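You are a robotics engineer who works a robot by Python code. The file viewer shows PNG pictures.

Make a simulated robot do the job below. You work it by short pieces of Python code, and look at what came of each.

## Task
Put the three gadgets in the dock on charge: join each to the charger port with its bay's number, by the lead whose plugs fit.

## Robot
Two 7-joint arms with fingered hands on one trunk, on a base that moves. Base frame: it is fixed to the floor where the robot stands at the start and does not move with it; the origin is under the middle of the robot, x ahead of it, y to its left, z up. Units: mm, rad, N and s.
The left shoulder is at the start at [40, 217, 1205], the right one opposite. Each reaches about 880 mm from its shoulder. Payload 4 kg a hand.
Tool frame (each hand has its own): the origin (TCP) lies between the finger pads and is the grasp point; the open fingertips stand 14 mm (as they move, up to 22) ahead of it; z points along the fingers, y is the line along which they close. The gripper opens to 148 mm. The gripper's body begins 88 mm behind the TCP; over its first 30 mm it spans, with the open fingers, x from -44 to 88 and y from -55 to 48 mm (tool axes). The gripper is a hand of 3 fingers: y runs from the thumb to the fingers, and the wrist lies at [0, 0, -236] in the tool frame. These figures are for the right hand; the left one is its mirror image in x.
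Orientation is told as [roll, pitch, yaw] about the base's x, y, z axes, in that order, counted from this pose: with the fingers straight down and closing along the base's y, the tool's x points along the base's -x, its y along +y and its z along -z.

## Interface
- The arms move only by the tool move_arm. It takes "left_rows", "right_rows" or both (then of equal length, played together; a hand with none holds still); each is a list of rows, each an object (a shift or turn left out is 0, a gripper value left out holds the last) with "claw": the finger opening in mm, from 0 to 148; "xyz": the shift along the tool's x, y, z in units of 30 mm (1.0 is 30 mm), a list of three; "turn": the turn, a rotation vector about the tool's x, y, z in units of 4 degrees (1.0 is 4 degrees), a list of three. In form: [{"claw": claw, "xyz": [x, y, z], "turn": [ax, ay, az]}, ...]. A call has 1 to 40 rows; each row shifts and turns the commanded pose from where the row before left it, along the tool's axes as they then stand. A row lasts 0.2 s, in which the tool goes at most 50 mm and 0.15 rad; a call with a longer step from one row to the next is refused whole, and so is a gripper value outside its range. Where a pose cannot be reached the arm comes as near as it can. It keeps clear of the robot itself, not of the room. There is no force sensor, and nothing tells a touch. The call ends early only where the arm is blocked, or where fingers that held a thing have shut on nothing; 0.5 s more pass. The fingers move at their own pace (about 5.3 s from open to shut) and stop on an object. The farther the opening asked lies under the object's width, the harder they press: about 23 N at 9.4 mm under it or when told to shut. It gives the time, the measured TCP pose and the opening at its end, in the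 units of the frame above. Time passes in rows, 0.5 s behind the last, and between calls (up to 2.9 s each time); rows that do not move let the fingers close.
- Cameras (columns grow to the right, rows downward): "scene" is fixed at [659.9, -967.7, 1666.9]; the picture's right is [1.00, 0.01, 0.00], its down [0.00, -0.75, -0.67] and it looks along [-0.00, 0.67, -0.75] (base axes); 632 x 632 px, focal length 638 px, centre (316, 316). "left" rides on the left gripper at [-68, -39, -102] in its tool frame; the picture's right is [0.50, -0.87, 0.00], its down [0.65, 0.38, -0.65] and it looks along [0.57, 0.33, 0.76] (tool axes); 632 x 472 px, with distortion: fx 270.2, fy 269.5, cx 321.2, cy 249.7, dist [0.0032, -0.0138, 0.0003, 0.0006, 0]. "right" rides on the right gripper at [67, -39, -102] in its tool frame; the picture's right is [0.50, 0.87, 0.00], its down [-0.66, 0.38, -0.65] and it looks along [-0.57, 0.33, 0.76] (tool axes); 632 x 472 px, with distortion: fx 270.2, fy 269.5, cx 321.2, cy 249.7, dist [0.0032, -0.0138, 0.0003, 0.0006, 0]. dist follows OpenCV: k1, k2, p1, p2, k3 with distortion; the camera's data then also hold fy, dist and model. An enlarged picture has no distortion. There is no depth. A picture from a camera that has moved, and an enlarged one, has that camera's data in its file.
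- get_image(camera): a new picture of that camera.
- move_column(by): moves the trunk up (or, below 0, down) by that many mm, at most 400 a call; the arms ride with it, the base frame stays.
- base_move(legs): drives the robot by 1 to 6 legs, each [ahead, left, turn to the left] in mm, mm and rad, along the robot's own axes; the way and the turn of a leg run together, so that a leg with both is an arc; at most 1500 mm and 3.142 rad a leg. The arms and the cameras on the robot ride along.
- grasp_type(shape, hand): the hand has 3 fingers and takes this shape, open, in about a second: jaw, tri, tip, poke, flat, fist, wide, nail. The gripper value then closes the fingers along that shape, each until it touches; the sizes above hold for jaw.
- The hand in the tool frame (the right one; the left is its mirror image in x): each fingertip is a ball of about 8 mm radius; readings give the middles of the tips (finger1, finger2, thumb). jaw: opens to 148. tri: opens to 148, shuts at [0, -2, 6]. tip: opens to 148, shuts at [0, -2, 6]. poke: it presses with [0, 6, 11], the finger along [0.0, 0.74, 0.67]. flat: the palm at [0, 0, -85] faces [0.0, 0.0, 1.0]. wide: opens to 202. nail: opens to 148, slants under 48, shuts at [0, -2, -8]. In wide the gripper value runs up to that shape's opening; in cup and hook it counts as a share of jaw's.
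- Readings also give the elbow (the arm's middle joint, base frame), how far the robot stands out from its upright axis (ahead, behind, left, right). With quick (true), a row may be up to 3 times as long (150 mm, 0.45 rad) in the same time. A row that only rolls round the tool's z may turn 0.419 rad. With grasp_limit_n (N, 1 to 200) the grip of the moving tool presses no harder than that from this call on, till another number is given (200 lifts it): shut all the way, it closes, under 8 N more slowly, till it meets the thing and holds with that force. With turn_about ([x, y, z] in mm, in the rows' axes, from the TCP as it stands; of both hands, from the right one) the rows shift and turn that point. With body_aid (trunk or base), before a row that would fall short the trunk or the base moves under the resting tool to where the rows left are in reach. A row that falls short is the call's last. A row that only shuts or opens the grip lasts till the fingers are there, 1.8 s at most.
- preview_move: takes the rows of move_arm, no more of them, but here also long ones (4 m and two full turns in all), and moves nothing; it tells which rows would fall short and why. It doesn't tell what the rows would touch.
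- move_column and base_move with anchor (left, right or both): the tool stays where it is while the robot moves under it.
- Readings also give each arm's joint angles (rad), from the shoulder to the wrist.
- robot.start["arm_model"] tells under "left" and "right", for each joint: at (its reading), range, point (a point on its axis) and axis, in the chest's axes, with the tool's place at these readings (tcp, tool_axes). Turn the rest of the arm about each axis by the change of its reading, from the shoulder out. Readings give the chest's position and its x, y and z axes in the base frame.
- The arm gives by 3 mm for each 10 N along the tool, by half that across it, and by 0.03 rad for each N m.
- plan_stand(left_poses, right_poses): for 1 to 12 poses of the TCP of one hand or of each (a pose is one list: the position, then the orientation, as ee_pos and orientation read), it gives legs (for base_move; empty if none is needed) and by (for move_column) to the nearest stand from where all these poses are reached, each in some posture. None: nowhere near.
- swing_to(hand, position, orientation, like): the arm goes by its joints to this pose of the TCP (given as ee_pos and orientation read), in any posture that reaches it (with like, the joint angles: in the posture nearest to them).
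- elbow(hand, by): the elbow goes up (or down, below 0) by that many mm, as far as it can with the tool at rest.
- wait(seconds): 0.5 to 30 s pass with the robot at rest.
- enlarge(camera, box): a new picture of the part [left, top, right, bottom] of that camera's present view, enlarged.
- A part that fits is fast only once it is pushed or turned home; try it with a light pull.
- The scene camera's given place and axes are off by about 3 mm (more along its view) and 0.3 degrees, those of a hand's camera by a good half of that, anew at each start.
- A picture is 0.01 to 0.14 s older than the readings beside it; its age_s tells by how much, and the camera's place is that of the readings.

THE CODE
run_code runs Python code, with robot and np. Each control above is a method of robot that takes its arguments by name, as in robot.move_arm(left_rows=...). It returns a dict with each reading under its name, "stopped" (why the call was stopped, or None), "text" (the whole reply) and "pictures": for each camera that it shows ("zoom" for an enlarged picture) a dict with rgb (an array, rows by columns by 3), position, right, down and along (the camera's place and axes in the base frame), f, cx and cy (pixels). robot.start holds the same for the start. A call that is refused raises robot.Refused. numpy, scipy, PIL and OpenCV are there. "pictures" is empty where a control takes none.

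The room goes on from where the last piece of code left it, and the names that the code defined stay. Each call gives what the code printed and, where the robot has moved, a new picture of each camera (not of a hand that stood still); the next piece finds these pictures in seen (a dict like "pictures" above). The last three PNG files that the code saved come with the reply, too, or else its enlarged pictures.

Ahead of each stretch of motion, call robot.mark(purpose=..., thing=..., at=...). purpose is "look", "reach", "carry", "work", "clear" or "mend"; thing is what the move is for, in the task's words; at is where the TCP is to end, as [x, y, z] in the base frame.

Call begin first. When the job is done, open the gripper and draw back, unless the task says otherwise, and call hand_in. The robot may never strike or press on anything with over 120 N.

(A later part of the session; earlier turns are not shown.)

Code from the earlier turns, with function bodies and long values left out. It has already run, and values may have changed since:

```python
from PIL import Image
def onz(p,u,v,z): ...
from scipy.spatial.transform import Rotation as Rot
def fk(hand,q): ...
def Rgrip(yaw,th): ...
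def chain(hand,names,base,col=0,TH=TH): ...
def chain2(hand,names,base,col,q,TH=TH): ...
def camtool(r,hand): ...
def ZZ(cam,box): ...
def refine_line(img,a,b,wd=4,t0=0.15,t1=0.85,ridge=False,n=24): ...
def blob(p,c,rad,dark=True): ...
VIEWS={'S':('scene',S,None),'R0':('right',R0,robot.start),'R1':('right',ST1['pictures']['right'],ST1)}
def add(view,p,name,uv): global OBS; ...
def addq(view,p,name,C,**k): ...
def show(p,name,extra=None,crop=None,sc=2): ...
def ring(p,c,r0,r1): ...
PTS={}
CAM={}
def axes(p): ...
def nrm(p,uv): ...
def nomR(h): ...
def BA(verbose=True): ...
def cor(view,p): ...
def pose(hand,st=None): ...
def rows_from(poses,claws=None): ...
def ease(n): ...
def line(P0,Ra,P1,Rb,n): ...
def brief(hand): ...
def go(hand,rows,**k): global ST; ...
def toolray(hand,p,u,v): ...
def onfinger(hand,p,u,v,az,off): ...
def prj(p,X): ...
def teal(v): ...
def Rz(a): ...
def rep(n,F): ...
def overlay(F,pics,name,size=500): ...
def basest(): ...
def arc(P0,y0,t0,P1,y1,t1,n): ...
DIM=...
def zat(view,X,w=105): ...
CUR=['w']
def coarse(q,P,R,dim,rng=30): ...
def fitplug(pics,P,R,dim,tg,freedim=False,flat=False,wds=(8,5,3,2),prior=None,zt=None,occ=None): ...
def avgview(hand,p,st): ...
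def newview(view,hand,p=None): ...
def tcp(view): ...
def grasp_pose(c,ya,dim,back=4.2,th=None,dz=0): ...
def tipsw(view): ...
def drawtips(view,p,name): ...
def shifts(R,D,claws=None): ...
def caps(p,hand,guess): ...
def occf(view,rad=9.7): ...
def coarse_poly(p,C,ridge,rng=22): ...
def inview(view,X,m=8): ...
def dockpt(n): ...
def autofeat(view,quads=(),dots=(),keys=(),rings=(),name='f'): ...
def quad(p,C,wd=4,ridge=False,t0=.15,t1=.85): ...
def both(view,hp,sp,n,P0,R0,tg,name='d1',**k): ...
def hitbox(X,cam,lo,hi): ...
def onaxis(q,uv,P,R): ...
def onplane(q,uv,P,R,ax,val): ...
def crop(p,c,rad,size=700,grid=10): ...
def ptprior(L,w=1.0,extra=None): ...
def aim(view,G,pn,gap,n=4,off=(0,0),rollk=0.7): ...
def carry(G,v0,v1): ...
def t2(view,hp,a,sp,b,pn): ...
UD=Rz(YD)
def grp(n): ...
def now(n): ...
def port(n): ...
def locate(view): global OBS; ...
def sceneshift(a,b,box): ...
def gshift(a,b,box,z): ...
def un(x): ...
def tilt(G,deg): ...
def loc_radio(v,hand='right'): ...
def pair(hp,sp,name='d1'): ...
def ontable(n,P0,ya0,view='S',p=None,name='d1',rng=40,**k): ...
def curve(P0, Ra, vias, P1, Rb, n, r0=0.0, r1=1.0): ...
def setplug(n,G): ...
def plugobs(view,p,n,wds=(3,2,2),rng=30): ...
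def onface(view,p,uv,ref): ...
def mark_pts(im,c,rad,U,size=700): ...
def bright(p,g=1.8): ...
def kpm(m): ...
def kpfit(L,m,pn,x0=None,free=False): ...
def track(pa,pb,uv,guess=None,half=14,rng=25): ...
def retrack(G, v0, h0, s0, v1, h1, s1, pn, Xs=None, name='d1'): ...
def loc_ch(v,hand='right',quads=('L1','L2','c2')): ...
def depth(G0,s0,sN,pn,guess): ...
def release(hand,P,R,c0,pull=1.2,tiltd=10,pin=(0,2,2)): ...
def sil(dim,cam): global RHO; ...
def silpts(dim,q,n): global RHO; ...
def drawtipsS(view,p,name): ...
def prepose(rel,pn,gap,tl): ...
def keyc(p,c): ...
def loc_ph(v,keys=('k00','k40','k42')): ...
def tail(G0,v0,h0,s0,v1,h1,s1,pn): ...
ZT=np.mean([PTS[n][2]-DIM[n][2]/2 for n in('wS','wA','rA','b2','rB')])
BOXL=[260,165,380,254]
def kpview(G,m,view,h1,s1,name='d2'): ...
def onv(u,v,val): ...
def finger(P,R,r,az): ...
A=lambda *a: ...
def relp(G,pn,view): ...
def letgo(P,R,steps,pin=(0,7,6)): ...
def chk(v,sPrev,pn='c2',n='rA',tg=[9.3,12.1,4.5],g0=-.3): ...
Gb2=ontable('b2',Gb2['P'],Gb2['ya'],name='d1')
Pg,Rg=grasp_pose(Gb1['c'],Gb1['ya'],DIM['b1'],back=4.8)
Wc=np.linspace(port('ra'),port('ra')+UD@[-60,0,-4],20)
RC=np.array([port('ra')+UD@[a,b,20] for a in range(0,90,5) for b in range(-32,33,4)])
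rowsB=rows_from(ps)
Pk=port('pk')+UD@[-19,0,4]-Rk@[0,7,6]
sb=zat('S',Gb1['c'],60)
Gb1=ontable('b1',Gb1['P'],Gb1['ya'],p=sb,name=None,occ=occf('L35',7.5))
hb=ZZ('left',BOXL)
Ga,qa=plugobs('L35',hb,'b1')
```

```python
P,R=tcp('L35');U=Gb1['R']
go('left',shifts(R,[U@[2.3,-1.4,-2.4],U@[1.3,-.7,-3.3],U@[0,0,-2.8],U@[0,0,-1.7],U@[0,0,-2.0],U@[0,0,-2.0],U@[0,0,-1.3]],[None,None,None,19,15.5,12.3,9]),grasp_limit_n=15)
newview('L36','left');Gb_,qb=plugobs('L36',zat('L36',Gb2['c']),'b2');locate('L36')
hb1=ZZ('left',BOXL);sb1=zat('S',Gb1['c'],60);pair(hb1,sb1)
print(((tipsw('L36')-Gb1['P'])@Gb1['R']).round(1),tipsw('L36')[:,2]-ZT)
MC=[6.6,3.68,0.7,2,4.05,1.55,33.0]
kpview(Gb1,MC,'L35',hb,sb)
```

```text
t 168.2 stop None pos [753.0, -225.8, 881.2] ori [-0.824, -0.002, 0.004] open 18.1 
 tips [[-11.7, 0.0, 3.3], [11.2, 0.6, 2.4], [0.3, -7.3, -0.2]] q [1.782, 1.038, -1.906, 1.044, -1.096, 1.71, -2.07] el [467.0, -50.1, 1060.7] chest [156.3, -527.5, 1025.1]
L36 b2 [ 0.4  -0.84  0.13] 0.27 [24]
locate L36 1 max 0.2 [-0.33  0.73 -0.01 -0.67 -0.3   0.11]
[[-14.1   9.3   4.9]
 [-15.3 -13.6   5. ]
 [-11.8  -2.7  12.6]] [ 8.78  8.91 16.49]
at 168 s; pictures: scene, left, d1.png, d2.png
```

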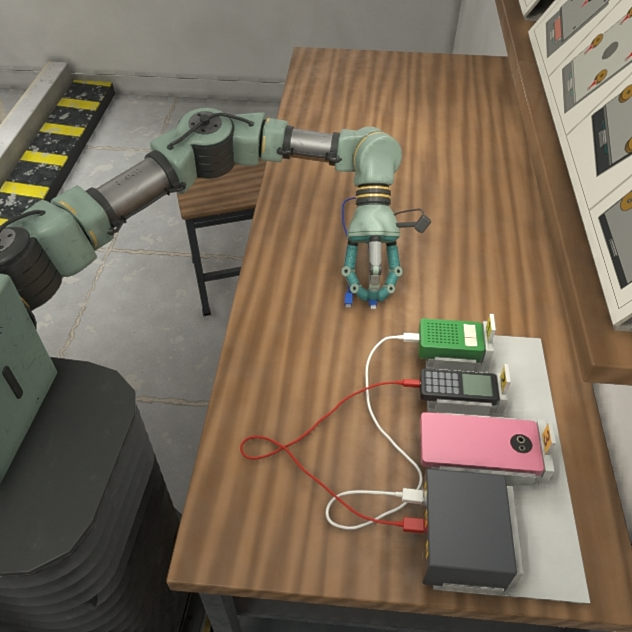

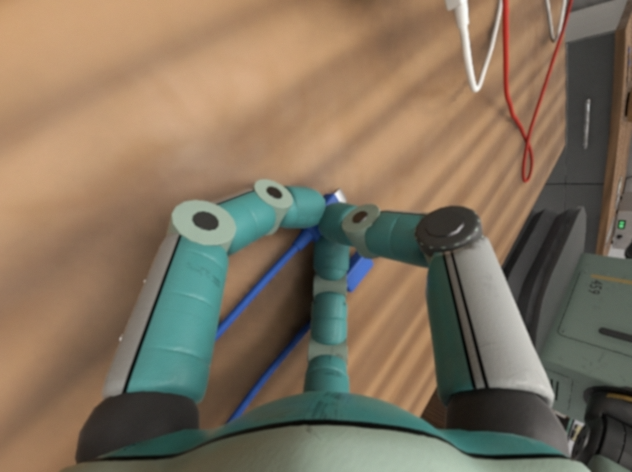

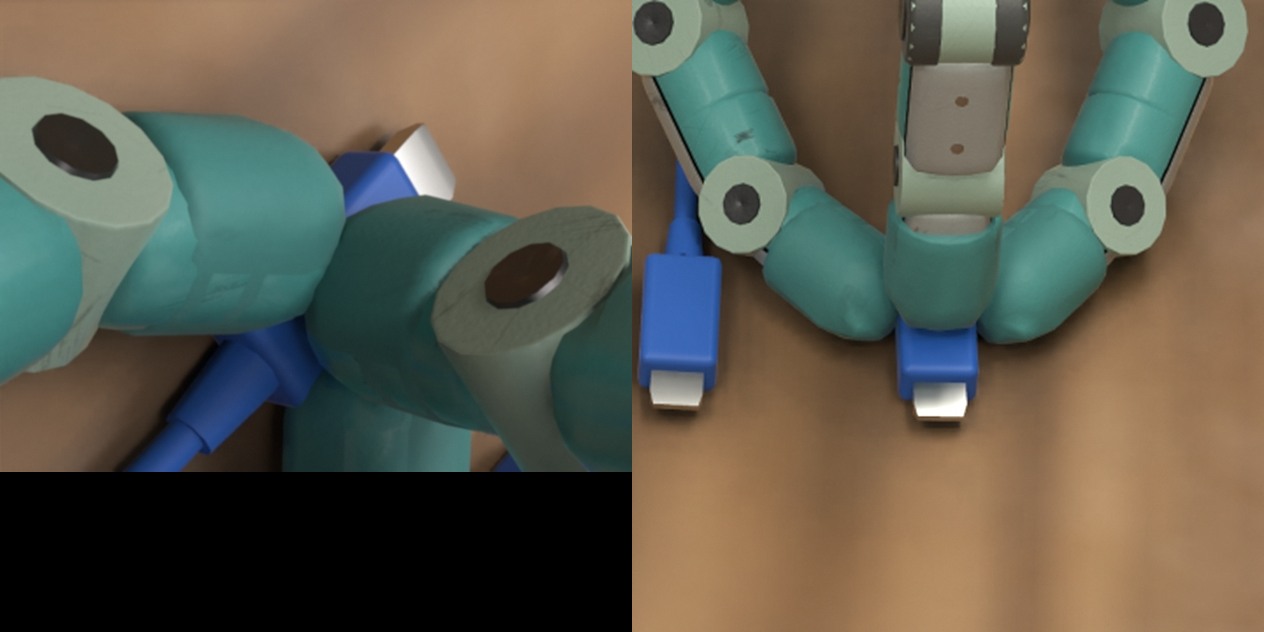

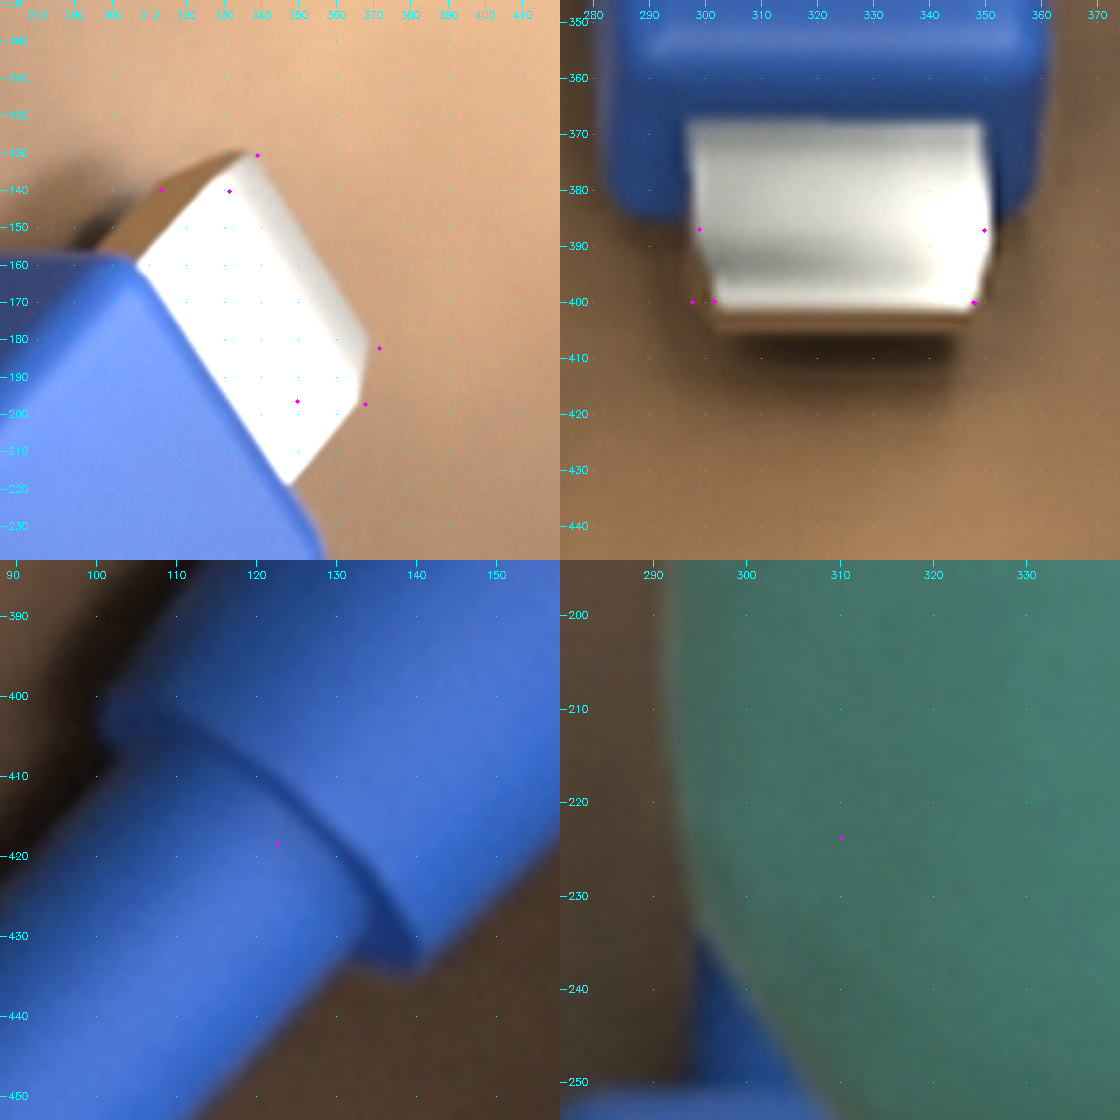

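```python
P,R=tcp('L36')
robot.mark(purpose='carry',thing='blue lead, first plug to the pink phone in bay 3',at=(Pk+UD@[-20,0,0]).tolist())
go('left',shifts(R,[[0,0,3],[0,0,3.5],[0,0,4],[0,0,5],[0,0,5]]))
newview('L37','left');Gb_,qb=plugobs('L37',zat('L37',Gb2['c']),'b2');locate('L37')
hb2=ZZ('left',BOXL);sb2=zat('S',Gb1['c'],60);pair(hb2,sb2)
G1=both('L37',hb2,sb2,'b1',Gb1['P']+[-2.5,-1.5,11],Gb1['R']@Rot.from_euler('y',4,degrees=True).as_matrix(),[6.6,8.1,3.1],name='d2');print(((tipsw('L37')-G1['P'])@G1['R']).round(1))
```

```text
t 169.7 stop None pos [753.3, -225.6, 901.5] ori [-0.822, 0.0, 0.005] open 18.2 
 tips [[-11.2, 0.1, 1.9], [11.2, 0.6, 2.4], [0.8, -6.1, 0.5]] q [1.822, 1.033, -1.904, 1.035, -1.121, 1.752, -2.059] el [467.4, -50.7, 1068.0] chest [156.5, -527.5, 1025.1]
L37 b2 [-0.57 -0.13  0.57] 0.41 [3]
locate L37 1 max 0.2 [-0.6  -0.31  0.05  0.32 -0.61  0.02]
tri [ 753.63 -245.31  890.07] [0.81, 0.81]
b1 [ 752.3  -246.09  895.77] rpy [  0.76 -16.54 -92.04] dim [23.83 12.4   7.73] bottom 888.51 rms 0.25 [6, 26] sd [0.07 0.13 0.24 0.42 0.38 0.2 ]
[[-17.3  12.7   9.8]
 [-16.6  -9.7   9.1]
 [-12.2   0.9  14.2]]
at 170 s; pictures: scene, left, d1.png, d2.png
```

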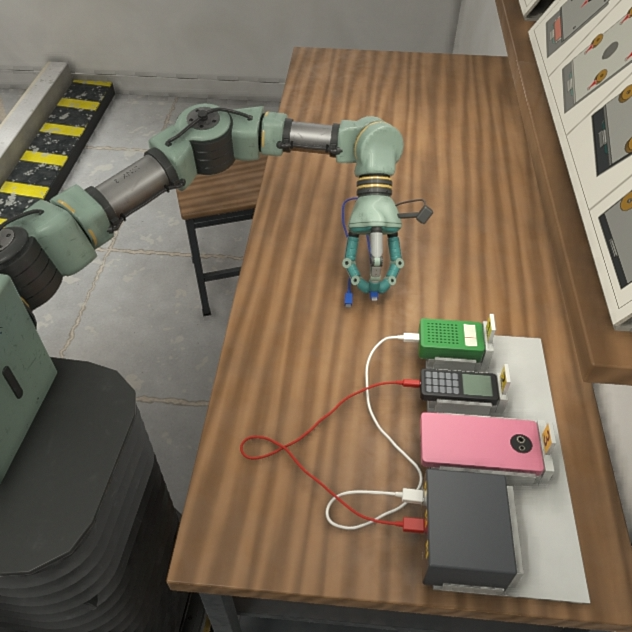

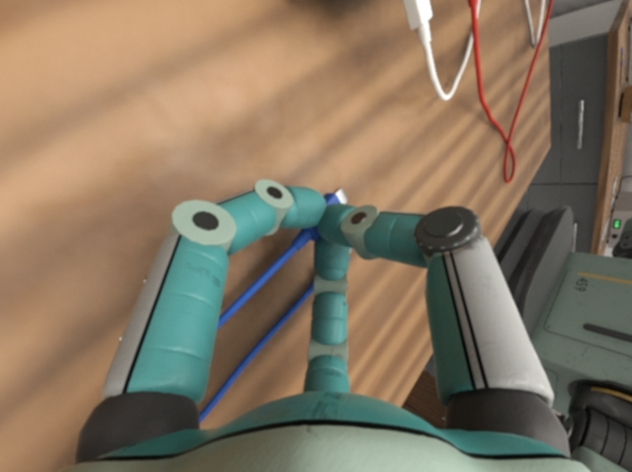

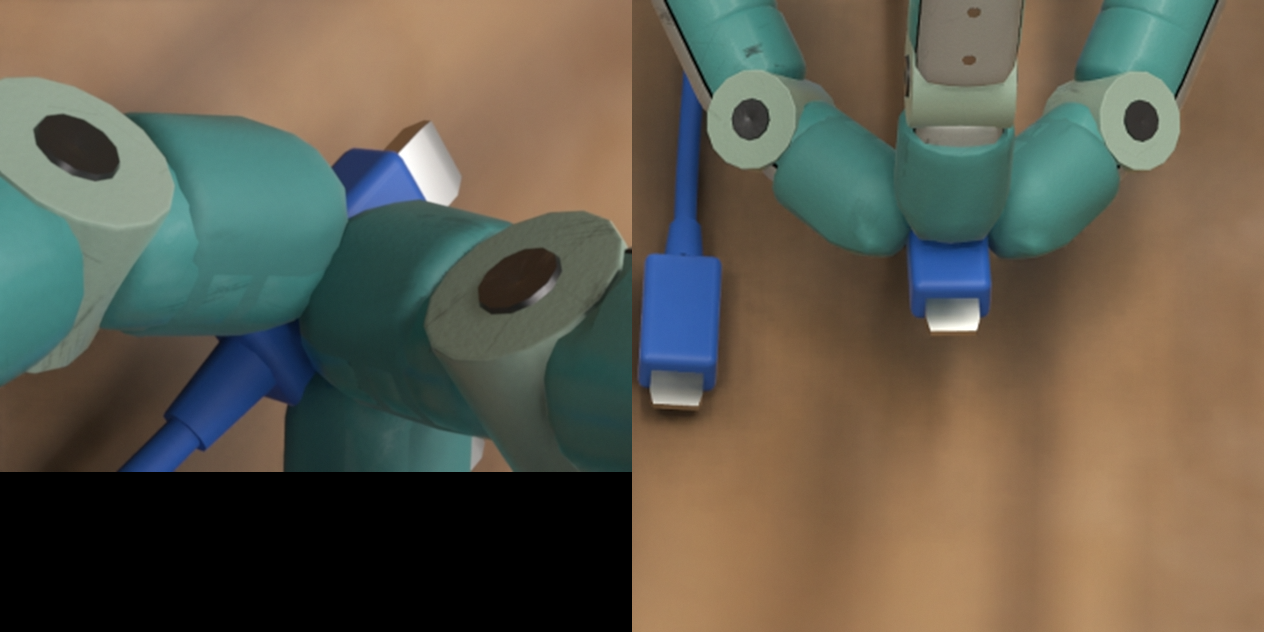

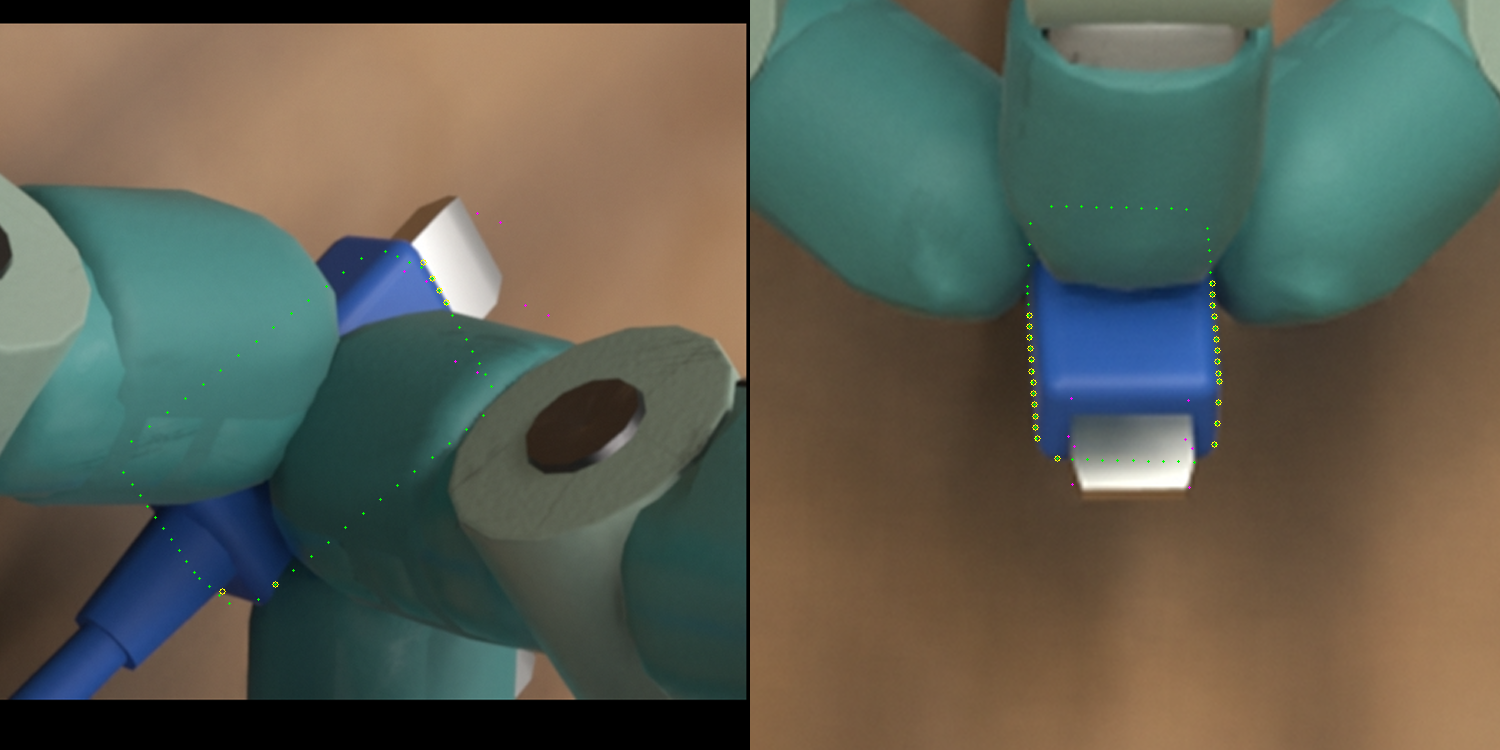

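```python
for v in VIEWS:
    hd,_,st=VIEWS[v]
    if hd!='scene' and st[hd+'_opening']<21: print(v,st['clock'],st[hd+'_opening'],st[hd+'_fingertips'],round(st[hd+'_ee_pos'][2]))
newview('L37','left');C,A_=CAM['L37'];CAM['L37']=(C+[-.7,.7,0],A_)
qh,qs=cor('L37',hb2),cor('S',sb2)
L=[(qh,'tl',A(429,120.5)),(qh,'tr',A(461,172)),(qh,'s',A(184.5,432.5)),(qs,'tl',A(345.5,330)),(qs,'tr',A(299,330))]
G1=kpfit(L,MC,'pk');G1['dim']=np.array(DIM['b1']);print(((tipsw('L37')-G1['P'])@G1['R']).round(1));kpview(G1,MC,'L37',hb2,sb2)
```

```text
R6 25.1 6.4 [[12.1, 5.1, 4.7], [-12.1, 4.8, 5.0], [-0.8, -3.2, 3.2]] 889
R7 26.9 9.9 [[7.1, 4.7, 3.0], [-7.6, 4.6, 3.2], [-0.2, -5.9, 3.3]] 923
R9 34.1 12.3 [[11.7, 2.3, 4.5], [-10.5, 2.0, 3.7], [-0.2, -6.8, 2.2]] 888
R10 37.5 11.5 [[11.7, 7.5, 6.4], [-11.8, 7.4, 5.7], [0.2, -13.1, 6.1]] 888
R11 46.5 9.3 [[11.7, 3.2, 4.8], [-11.0, 3.7, 5.1], [0.7, -5.8, 3.0]] 918
R12 47.7 9.3 [[11.7, 3.2, 4.8], [-11.0, 3.7, 5.1], [0.7, -5.8, 3.0]] 916
R13 49.3 10.0 [[11.7, 3.2, 4.8], [-12.7, 3.3, 5.3], [0.7, -5.8, 3.0]] 919
R14 50.6 9.0 [[9.8, 4.2, 4.8], [-10.3, 4.1, 5.0], [0.2, -7.5, 2.5]] 916
R15 51.6 19.9 [[15.2, 8.8, 6.3], [-14.8, 9.3, 6.0], [0.1, -14.3, 4.6]] 916
R17 54.6 19.2 [[13.0, 6.8, 4.7], [-13.5, 7.4, 4.6], [-0.5, -14.1, 3.6]] 907
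R18 56.5 16.4 [[11.1, 3.6, 3.7], [-12.3, 3.6, 3.1], [-0.5, -6.0, 1.4]] 913
R19 57.8 16.6 [[11.0, 3.5, 3.8], [-11.4, 4.4, 2.8], [-0.4, -5.4, 0.1]] 913
R20 58.7 15.9 [[11.0, 3.5, 3.8], [-11.3, 4.2, 3.0], [0.4, -4.9, 1.2]] 913
L3 91.3 16.0 [[-10.1, 1.7, 3.3], [10.1, 2.1, 2.5], [-0.7, -5.9, 1.2]] 882
L4 98.7 13.9 [[-10.3, 3.4, 2.7], [10.1, 2.8, 3.1], [-0.6, -5.1, 0.9]] 910
L5 103.8 14.2 [[-10.3, 3.4, 2.7], [10.1, 2.8, 3.1], [-0.5, -5.5, 0.8]] 908
L6 105.3 14.6 [[-11.0, 3.5, 2.3], [9.7, 4.4, 2.6], [-0.5, -5.5, 0.8]] 909
L7 106.8 14.5 [[-11.0, 3.5, 2.3], [9.7, 4.4, 2.6], [-0.5, -5.5, 0.8]] 908
L8 107.5 14.3 [[-11.0, 3.5, 2.3], [9.7, 4.4, 2.6], [0.0, -4.5, 0.5]] 908
L9 109.0 14.1 [[-11.0, 3.5, 2.3], [9.7, 4.4, 2.6], [0.1, -5.9, 1.3]] 909
L14 125.9 17.8 [[-12.3, 0.9, 3.3], [12.7, 1.6, 3.0], [0.4, -4.6, -0.1]] 909
L15 127.5 12.5 [[-11.9, 8.8, 5.6], [11.7, 8.1, 5.9], [0.8, -14.3, 6.0]] 910
L20 136.0 15.7 [[-13.6, 2.8, 3.5], [13.2, 2.0, 4.4], [-0.2, -6.8, 2.1]] 883
L21 137.7 14.2 [[-14.4, 9.0, 6.7], [14.0, 8.4, 7.1], [-0.3, -15.8, 5.7]] 902
L22 140.4 14.2 [[-13.8, 6.7, 6.5], [14.0, 8.3, 6.4], [-0.3, -15.8, 5.7]] 914
L23 141.7 14.4 [[-12.9, 6.1, 6.0], [14.0, 7.9, 6.0], [-0.3, -15.8, 5.7]] 916
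L24 142.8 13.7 [[-12.8, 8.3, 6.2], [14.0, 7.9, 6.0], [-0.3, -15.8, 5.7]] 914
L25 144.2 14.5 [[-12.8, 8.3, 6.2], [13.3, 7.6, 5.4], [-0.3, -15.8, 5.7]] 913
L26 145.9 12.9 [[-13.7, 8.8, 5.7], [13.1, 8.0, 6.3], [0.5, -13.2, 5.0]] 916
L27 147.6 12.9 [[-13.6, 5.5, 6.4], [14.0, 5.9, 6.4], [-0.1, -15.7, 6.0]] 914
L29 151.4 14.9 [[-13.7, 7.9, 6.2], [13.5, 8.5, 6.6], [0.8, -15.5, 6.3]] 914
L30 153.3 7.0 [[-10.0, 7.8, 7.4], [10.0, 7.3, 5.6], [-0.3, -11.3, 5.0]] 909
L31 154.1 7.3 [[-9.7, 5.1, 5.4], [9.7, 6.1, 6.4], [-0.3, -11.3, 5.0]] 911
L32 155.1 6.9 [[-10.0, 5.2, 5.6], [9.4, 4.6, 6.4], [-0.3, -11.3, 5.0]] 912
L36 168.2 18.1 [[-11.7, 0.0, 3.3], [11.2, 0.6, 2.4], [0.3, -7.3, -0.2]] 881
L37 169.7 18.2 [[-11.2, 0.1, 1.9], [11.2, 0.6, 2.4], [0.8, -6.1, 0.5]] 902
tip [-69.97 258.01  -5.25] rpy [  1.57  -4.98 -83.77] res 2.7 
[[-18.5  12.5   8. ]
 [-19.1  -9.9   7.9]
 [-15.2   0.5  13.5]]
at 170 s; pictures: d2.png
```

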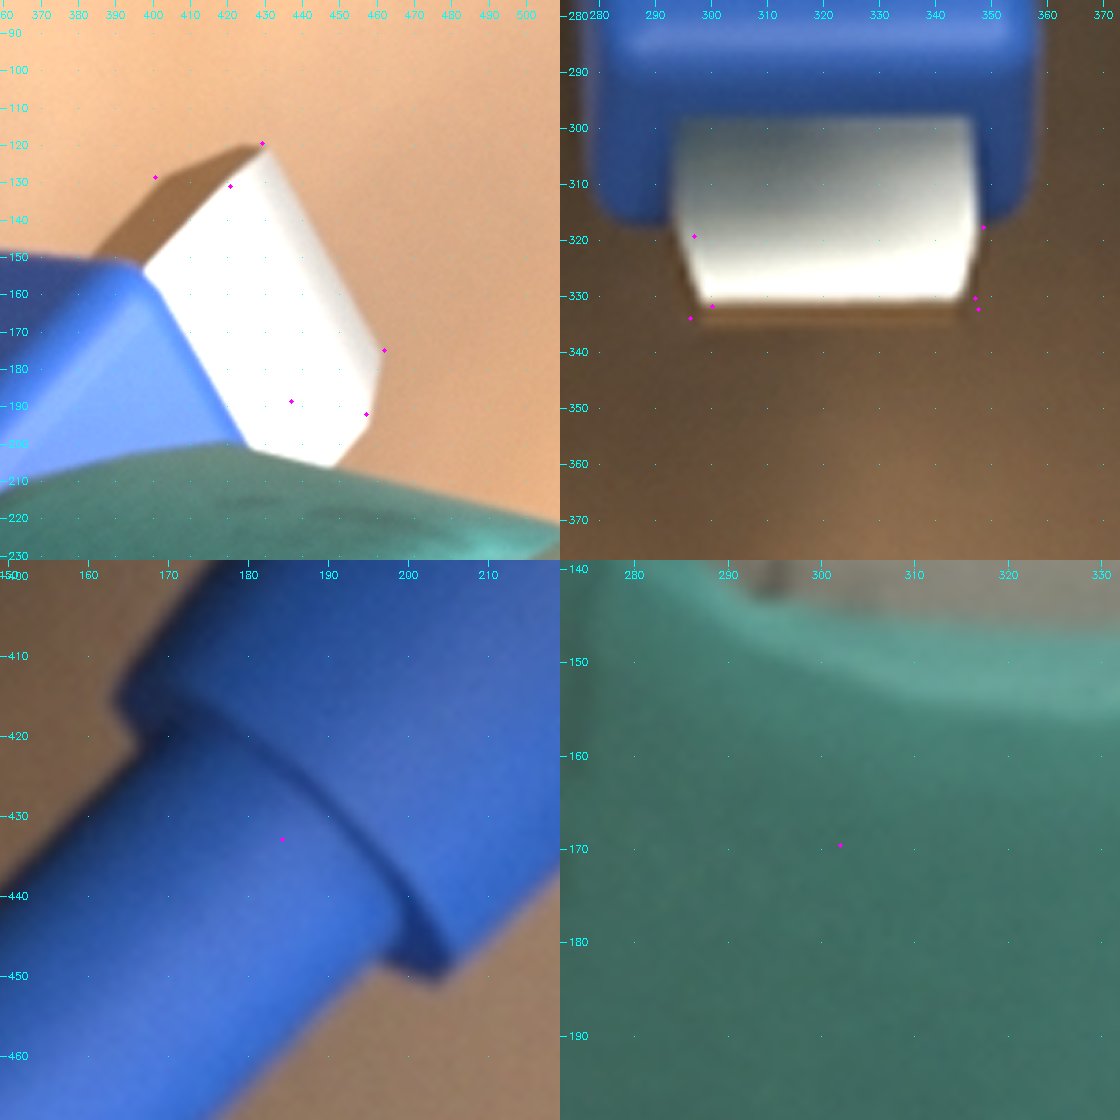

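```python
P0,R0=tcp('L37')
Gr=dict(G1);Gr['R']=Rz(np.radians(-89.3))@Rot.from_euler('y',-2,degrees=True).as_matrix();Gr['P']=tipsw('L37')[:2].mean(0)-Gr['R']@[-18.3,0,5.7]
dR=UD@Gr['R'].T;Pf=port('pk')+UD@[-6.6-9,0,0];P1=Pf+dR@(P0-Gr['P']);R1=dR@R0
ps=curve(P0,R0,[P0+[3,-25,65],(P0+P1)/2+[4,0,45],P1+[-4,15,60]],P1,R1,21,.15,.92)
Rb=np.linspace(port('ph'),port('ph')+UD@[-80,0,-6],20)
for (P_,R_) in ps[::2]:
    F=np.concatenate([finger(P_,R_,12,a) for a in np.radians([150,30,-90])]+[[P_+R_@R0.T@(Gr['P']+Gr['R'][:,0]*6-P0)]])
    print(P_.round(0),'white %.0f radio %.0f red %.0f'%tuple(np.linalg.norm(F[:,None]-Q[None],axis=2).min() for Q in(Wc,RC,Rb)))
rows=rows_from(ps);pv=robot.preview_move(left_rows=rows+shifts(R1,[UD@[22,0,-2]]))['text'];print(pv,max(np.linalg.norm(r['turn']) for r in rows)*np.radians(4))
sPk0=zat('S',port('pk')+UD@[-14,0,0],60)
print([(k,((now(k)-port('pk'))@UD).round(1).tolist()) for k in PTS if grp(k)=='pink'])
if pv.startswith('every'):
    go('left',rows)
    newview('L38','left');hb3=ZZ('left',BOXL);sb3=zat('S',port('pk')+UD@[-14,0,0],60);pair(hb3,sb3)
    for uv in[(429,120.5),(184.5,432.5)]: print(track(hb2,hb3,uv))
```

```text
[ 753. -225.  902.] white 86 radio 93 red 167
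[ 754. -233.  916.] white 78 radio 84 red 159
[ 755. -250.  931.] white 65 radio 71 red 145
[ 757. -278.  942.] white 47 radio 57 red 122
[ 759. -315.  950.] white 38 radio 49 red 92
[ 761. -360.  953.] white 42 radio 42 red 62
[ 762. -406.  952.] white 56 radio 50 red 47
[ 764. -448.  948.] white 79 radio 69 red 45
[ 765. -480.  939.] white 106 radio 95 red 49
[ 766. -500.  927.] white 128 radio 116 red 59
[ 766. -511.  914.] white 136 radio 126 red 60
every row is in reach
left fingertips at the last pose, as now bent (base frame): [[791.0, -505.0, 903.0], [789.0, -527.0, 903.0], [793.0, -516.0, 909.0]] 0.11428136274761722
[('pk0', [0.1, 5.2, 2.3]), ('pk1', [0.3, -5.2, 2.1]), ('pk2', [-0.2, -5.2, -2.2]), ('pk3', [-0.2, 5.2, -2.2])]
t 175.4 stop None pos [767.1, -515.9, 904.7] ori [-0.785, 0.001, 1.481] open 17.7 
 tips [[-9.4, 1.7, 3.1], [9.8, 6.2, 4.1], [-0.4, -11.5, 2.8]] q [2.079, 0.394, -2.096, 1.943, -2.466, 1.351, 1.396] el [544.8, -242.3, 1183.5] chest [157.1, -529.4, 1024.8]
(array([455.17, 143.18]), 0.12)
(array([179.82, 412.31]), 0.66)
at 175 s; pictures: scene, left, d1.png
```

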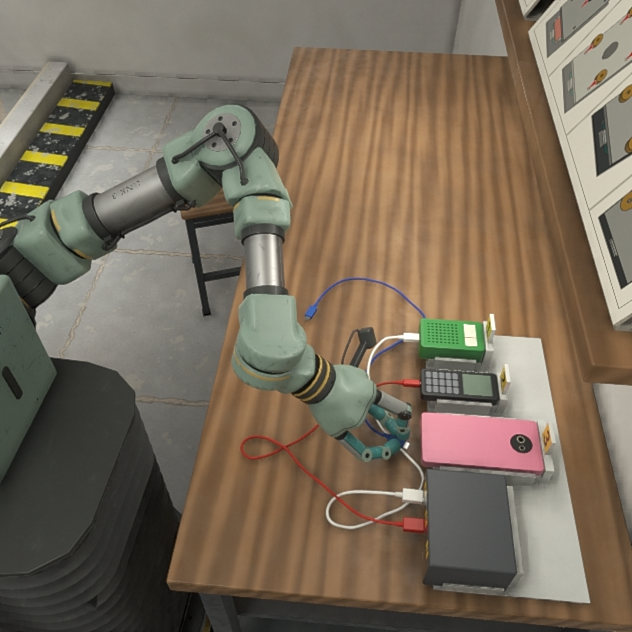

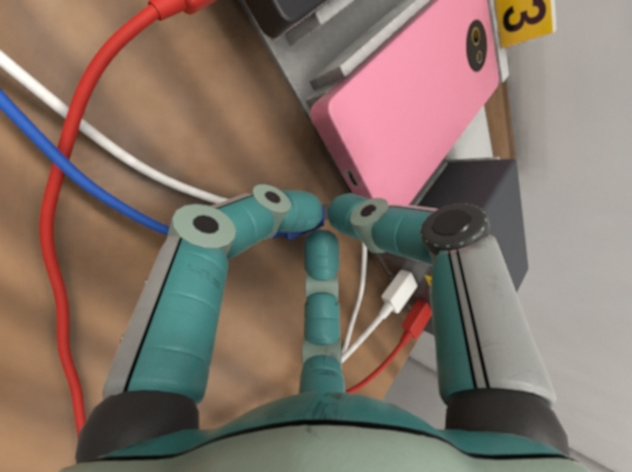

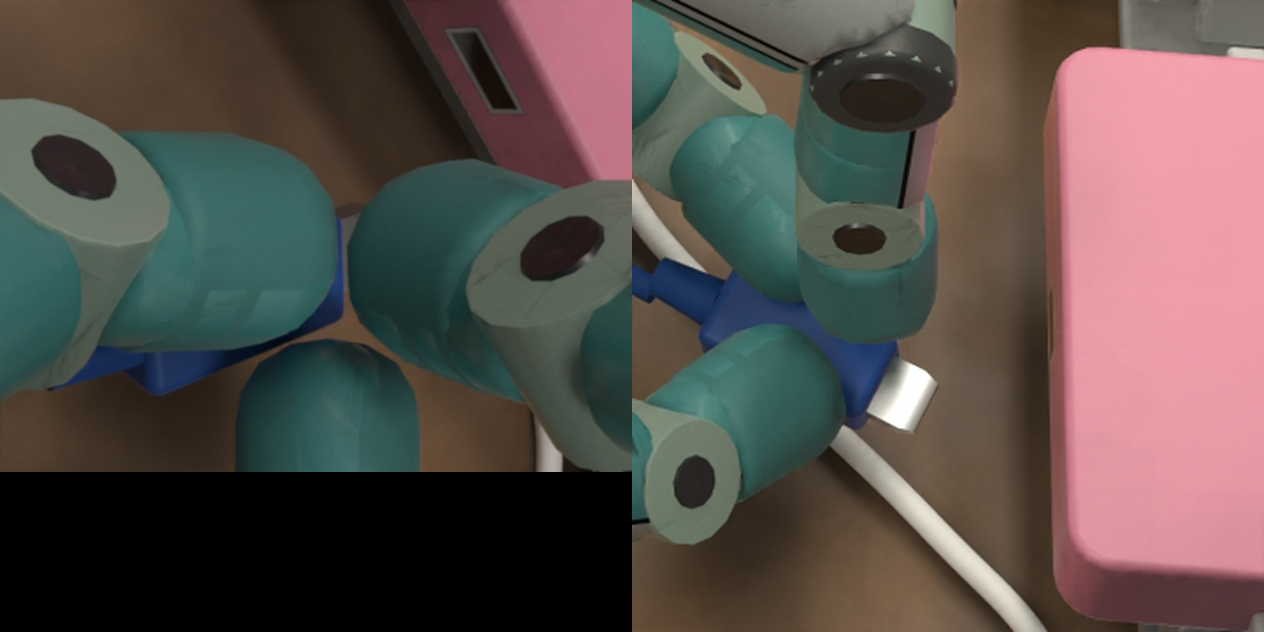

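```python
hb3=ZZ('left',BOXL);sb3=zat('S',port('pk')+UD@[-14,0,0],60);pair(hb3,sb3)
a=ZZ('scene',[290,265,450,425]);b=ZZ('scene',[330,380,450,500]);Image.fromarray(np.hstack([a['rgb'],b['rgb']])).save('d2.png')
Image.fromarray(ZZ('left',[0,0,420,314])['rgb']).save('f.png')
```

```text
at 177 s; pictures: d1.png, d2.png, f.png
```

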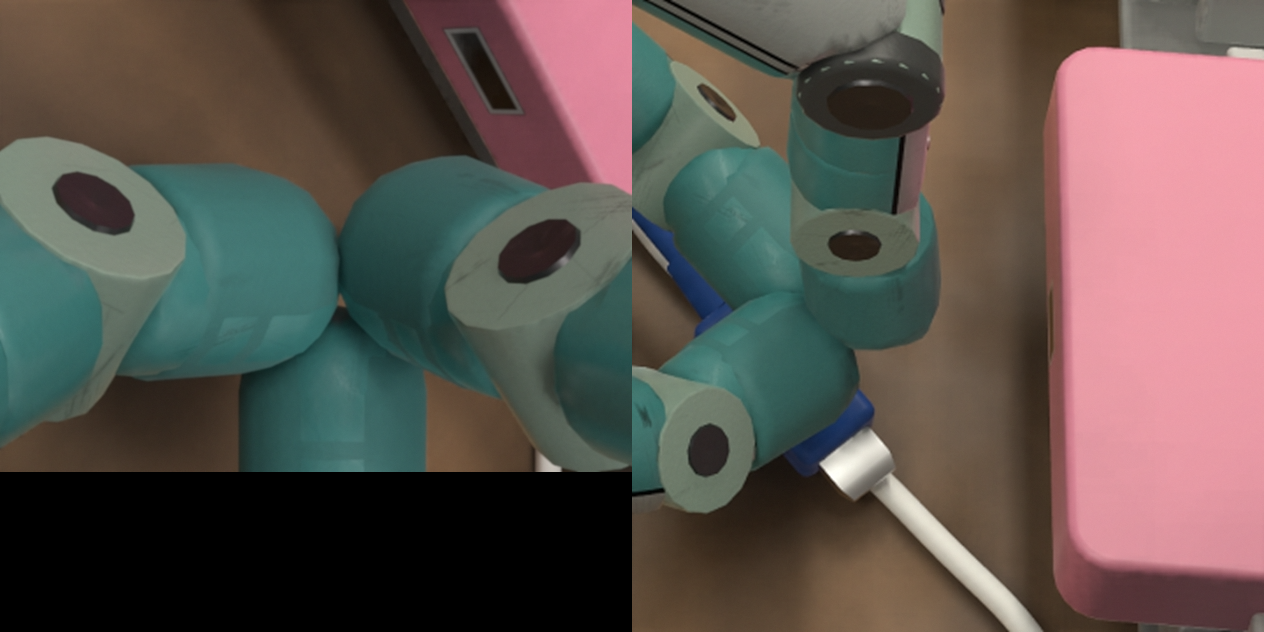

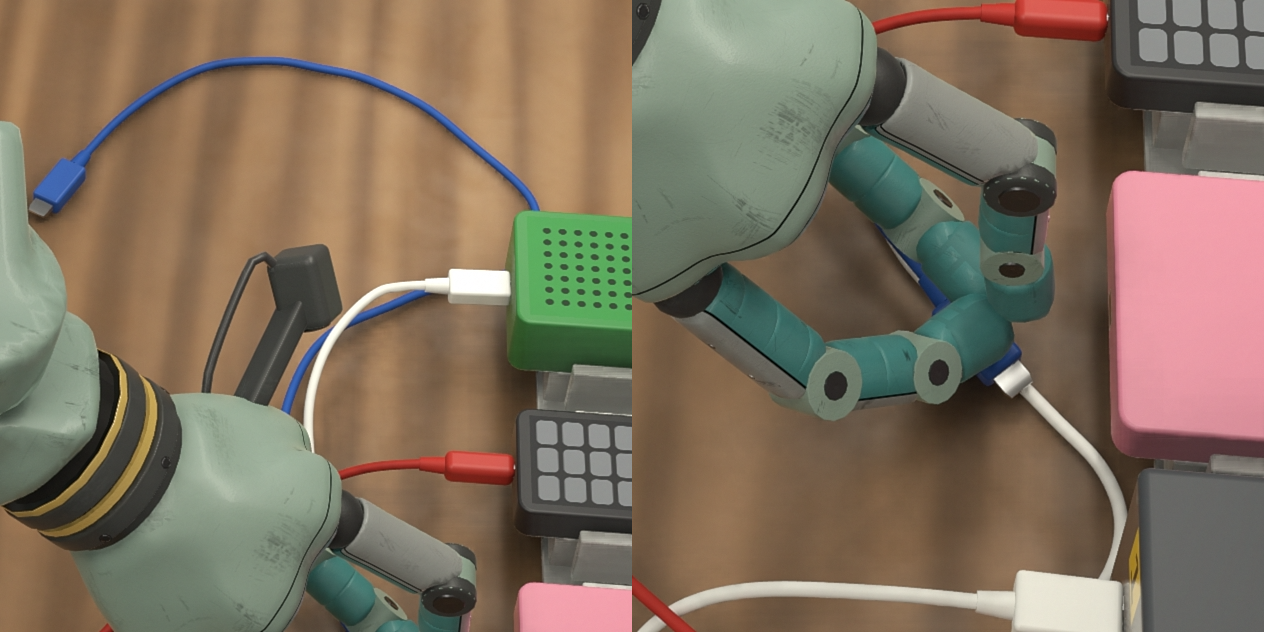

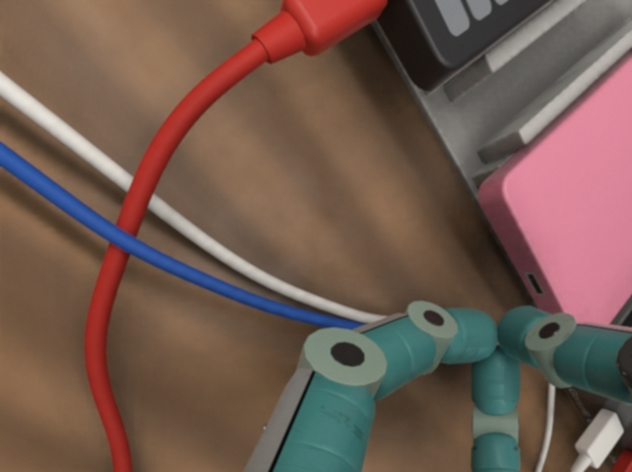

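```python
qs=cor('S',sb3)
for z in(876,878,880):
    a,b,c=[onz(qs,*u,z+dz) for u,dz in(((263,463),0),((224,499),0),((42,262),2))]
    m=(a+b)/2;print(z,m,c,np.linalg.norm(a-b),np.linalg.norm(m-c),np.degrees(np.arctan2(*(m-c)[1::-1])),np.degrees(np.arctan2(*(a-b)[1::-1]))-90)
a,b,c=[onz(qs,*u,877.5+dz) for u,dz in(((263,463),0),((224,499),0),((42,262),2))];m=(a+b)/2;ya=np.arctan2(*(m-c)[1::-1])
Gf=dict(P=m-Rz(ya)[:,0]*6.6,R=Rz(ya),dim=np.array(DIM['b1']),tg=[6.6,8.1,3.1],m=np.array(MC))
Rn=Rgrip(ya,np.radians(45));pin=Gf['P']+Gf['R']@[-18,0,0];pin[2]=ZT+8+13;Pn=pin-Rn@[0,9.5,6]
P0,R0=pose('left');ps=line(P0,R0,Pn,Rn,8)
Rb=np.linspace(port('ph'),port('ph')+UD@[-80,-5,-8],20);PK=np.array([port('pk')+UD@[0,v,3] for v in range(-42,43,3)])
for (P_,R_) in ps+[(Pn-[0,0,16],Rn)]:
    F=np.concatenate([finger(P_,R_,22,a) for a in np.radians([150,30,-90])])
    print(P_.round(0),'red %.0f pink %.0f'%tuple(np.linalg.norm(F[:,None]-Q[None],axis=2).min() for Q in(Rb,PK)))
rows=rows_from(ps,[27]*8);print(robot.preview_move(left_rows=rows)['text'],max(np.linalg.norm(r['turn']) for r in rows)*np.radians(4))
```

```text
876 [ 780.68 -525.21  876.  ] [ 755.91 -493.44  878.  ] 7.773670050293331 40.33598629753994 -52.05554188537933 -46.05950285033717
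878 [ 780.37 -526.34  878.  ] [ 755.66 -494.65  880.  ] 7.754012170539063 40.2322035992617 -52.052151459764616 -46.05950285033769
880 [ 780.06 -527.47  880.  ] [ 755.41 -495.86  882.  ] 7.7343542907847125 40.12842170546769 -52.048743453587015 -46.05950285033763
[ 767. -516.  905.] red 53 pink 20
[ 767. -515.  905.] red 49 pink 20
[ 767. -514.  904.] red 45 pink 20
[ 767. -513.  904.] red 40 pink 20
[ 767. -512.  904.] red 36 pink 21
[ 767. -511.  903.] red 33 pink 22
[ 767. -510.  903.] red 31 pink 23
[ 767. -509.  903.] red 29 pink 24
[ 767. -509.  903.] red 29 pink 25
[ 767. -509.  887.] red 21 pink 22
every row is in reach
left fingertips at the last pose, as now bent (base frame): [[772.0, -502.0, 899.0], [760.0, -511.0, 899.0], [774.0, -515.0, 909.0]] 0.1263229116788024
at 177 s; pictures: scene, left
```

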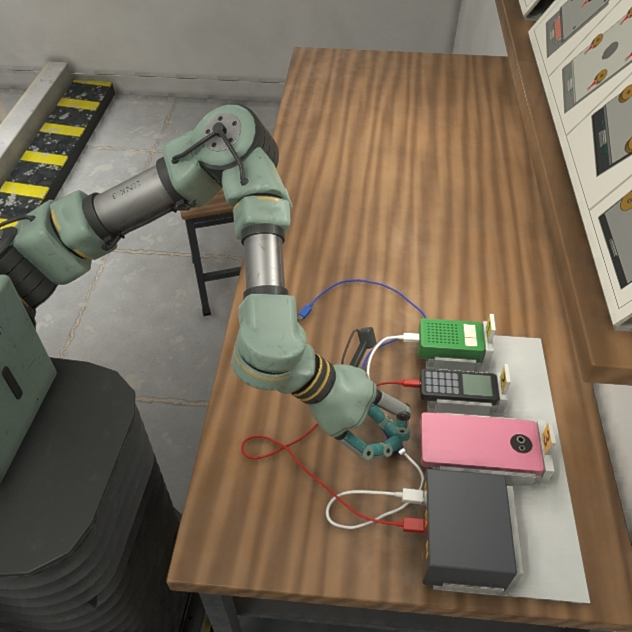

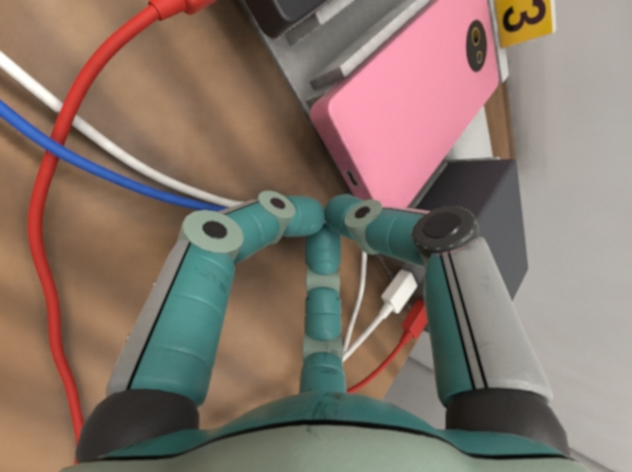

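```python
Rn=Rgrip(np.radians(-49),np.radians(43));Pn=pin+[0,0,2]-Rn@[0,10.5,6]
robot.mark(purpose='mend',thing='fallen first plug of the blue lead',at=(Pn-[0,0,17]).tolist())
go('left',rows_from(line(P0,R0,Pn,Rn,7),[27]*7))
newview('L39','left');autofeat('L39',quads=['pk'],name='f');locate('L39')
hb4=ZZ('left',[240,160,380,264]);sb4=zat('S',Gf['P']+[-8,8,0],60);pair(hb4,sb4)
```

```text
t 179.1 stop None pos [767.5, -507.8, 906.2] ori [-0.755, 0.002, 0.717] open 25.4 
 tips [[-17.8, 9.9, 5.9], [18.5, 11.0, 6.6], [-0.4, -20.4, 5.1]] q [2.049, 0.677, -2.098, 1.833, -1.806, 0.672, 0.365] el [520.3, -149.7, 1149.1] chest [157.1, -529.0, 1024.5]
locate L39 4 max 5.5 [-2.18 -2.85 -0.84  2.45 -1.64 -0.61]
at 179 s; pictures: scene, left, f.png, d1.png
```

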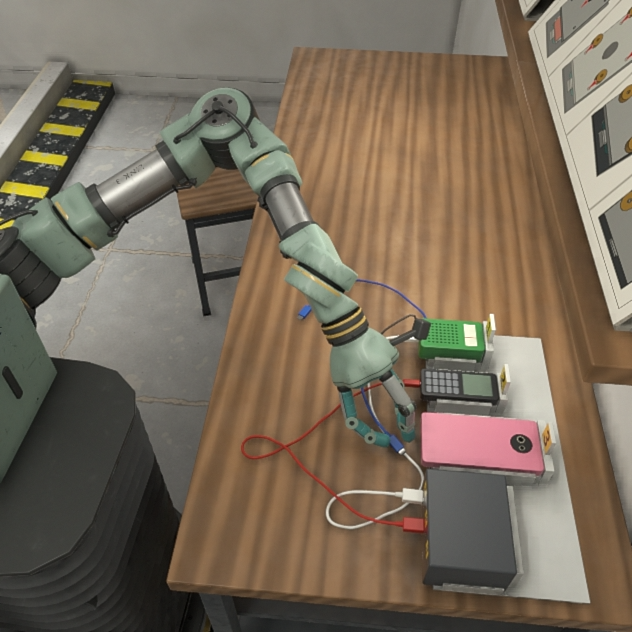

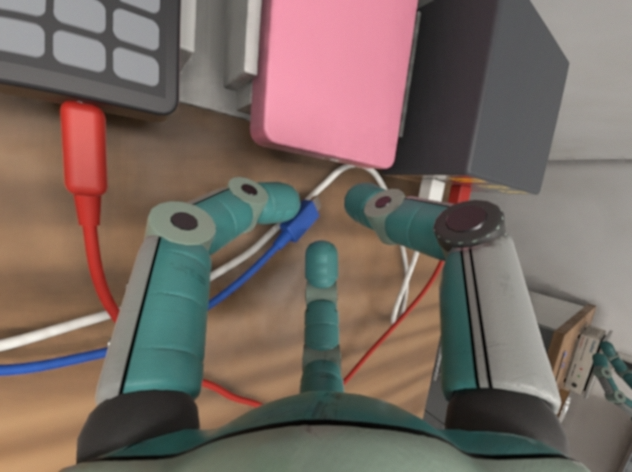

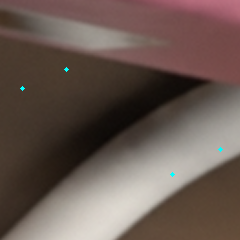

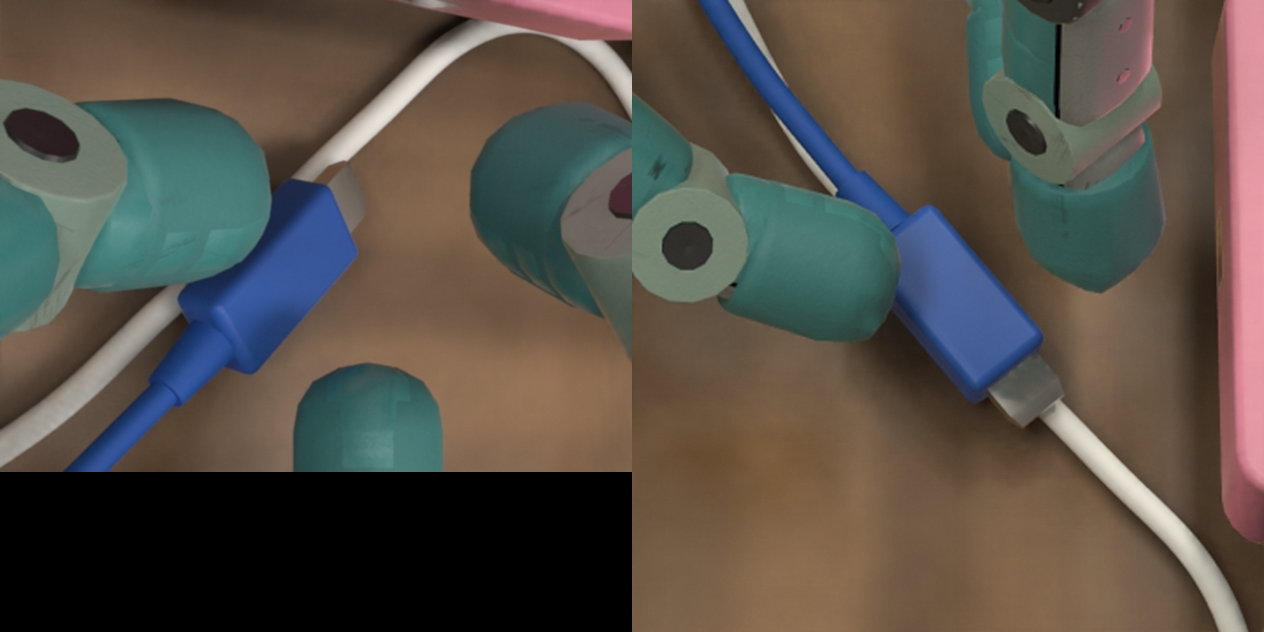

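```python
newview('L39','left')
z=zat('L39',now('k02'),105);print(prj(cor('L39',z),now('k02')))
z2=zat('L39',port('ph')+UD@[-34.5,0,0],105);print(prj(cor('L39',z2),port('ph')+UD@[-34.5,0,0]))
Image.fromarray(np.hstack([z['rgb'],z2['rgb']])).save('f.png')
qh,qs=cor('L39',hb4),cor('S',sb4)
L=[(qh,'tl',A(348.5,162)),(qh,'tr',A(366,204)),(qh,'s',A(164,393)),(qs,'tl',A(433,395)),(qs,'tr',A(395,427)),(qs,'s',A(219,182))]
G2=kpfit(L,MC,'pk');G2['dim']=np.array(DIM['b1']);print(G2['P'],((tipsw('L39')-G2['P'])@G2['R']).round(1));kpview(G2,MC,'L39',hb4,sb4)
CUR[0]='b';G3=fitplug([qh,qs],G2['P'],G2['R'],DIM['b1'],[6.6,8.1,3.1],wds=(6,4,3,2,2),occ=occf('L39',7.5));rep('b1',G3);overlay(G3,[qh,qs],'d1',750)
```

```text
[[342.5 262.2]]
[[336.48 240.73]]
tip [-20.62 -12.71 -23.19] rpy [ 10.72   8.93 -47.51] res 5.2 
[ 776.36 -521.32  877.92] [[-22.9  22.3  11. ]
 [-21.  -13.5  16.8]
 [ -4.1  11.   38.1]]
b1 [ 776.21 -521.2   878.17] rpy [ 10.87   8.16 -52.21] dim [23.83 12.4   7.73] bottom 876.0 rms 0.32 [32, 34] sd [0.06 0.06 0.11 0.28 0.29 0.11]
at 179 s; pictures: f.png, d2.png, d1.png
```

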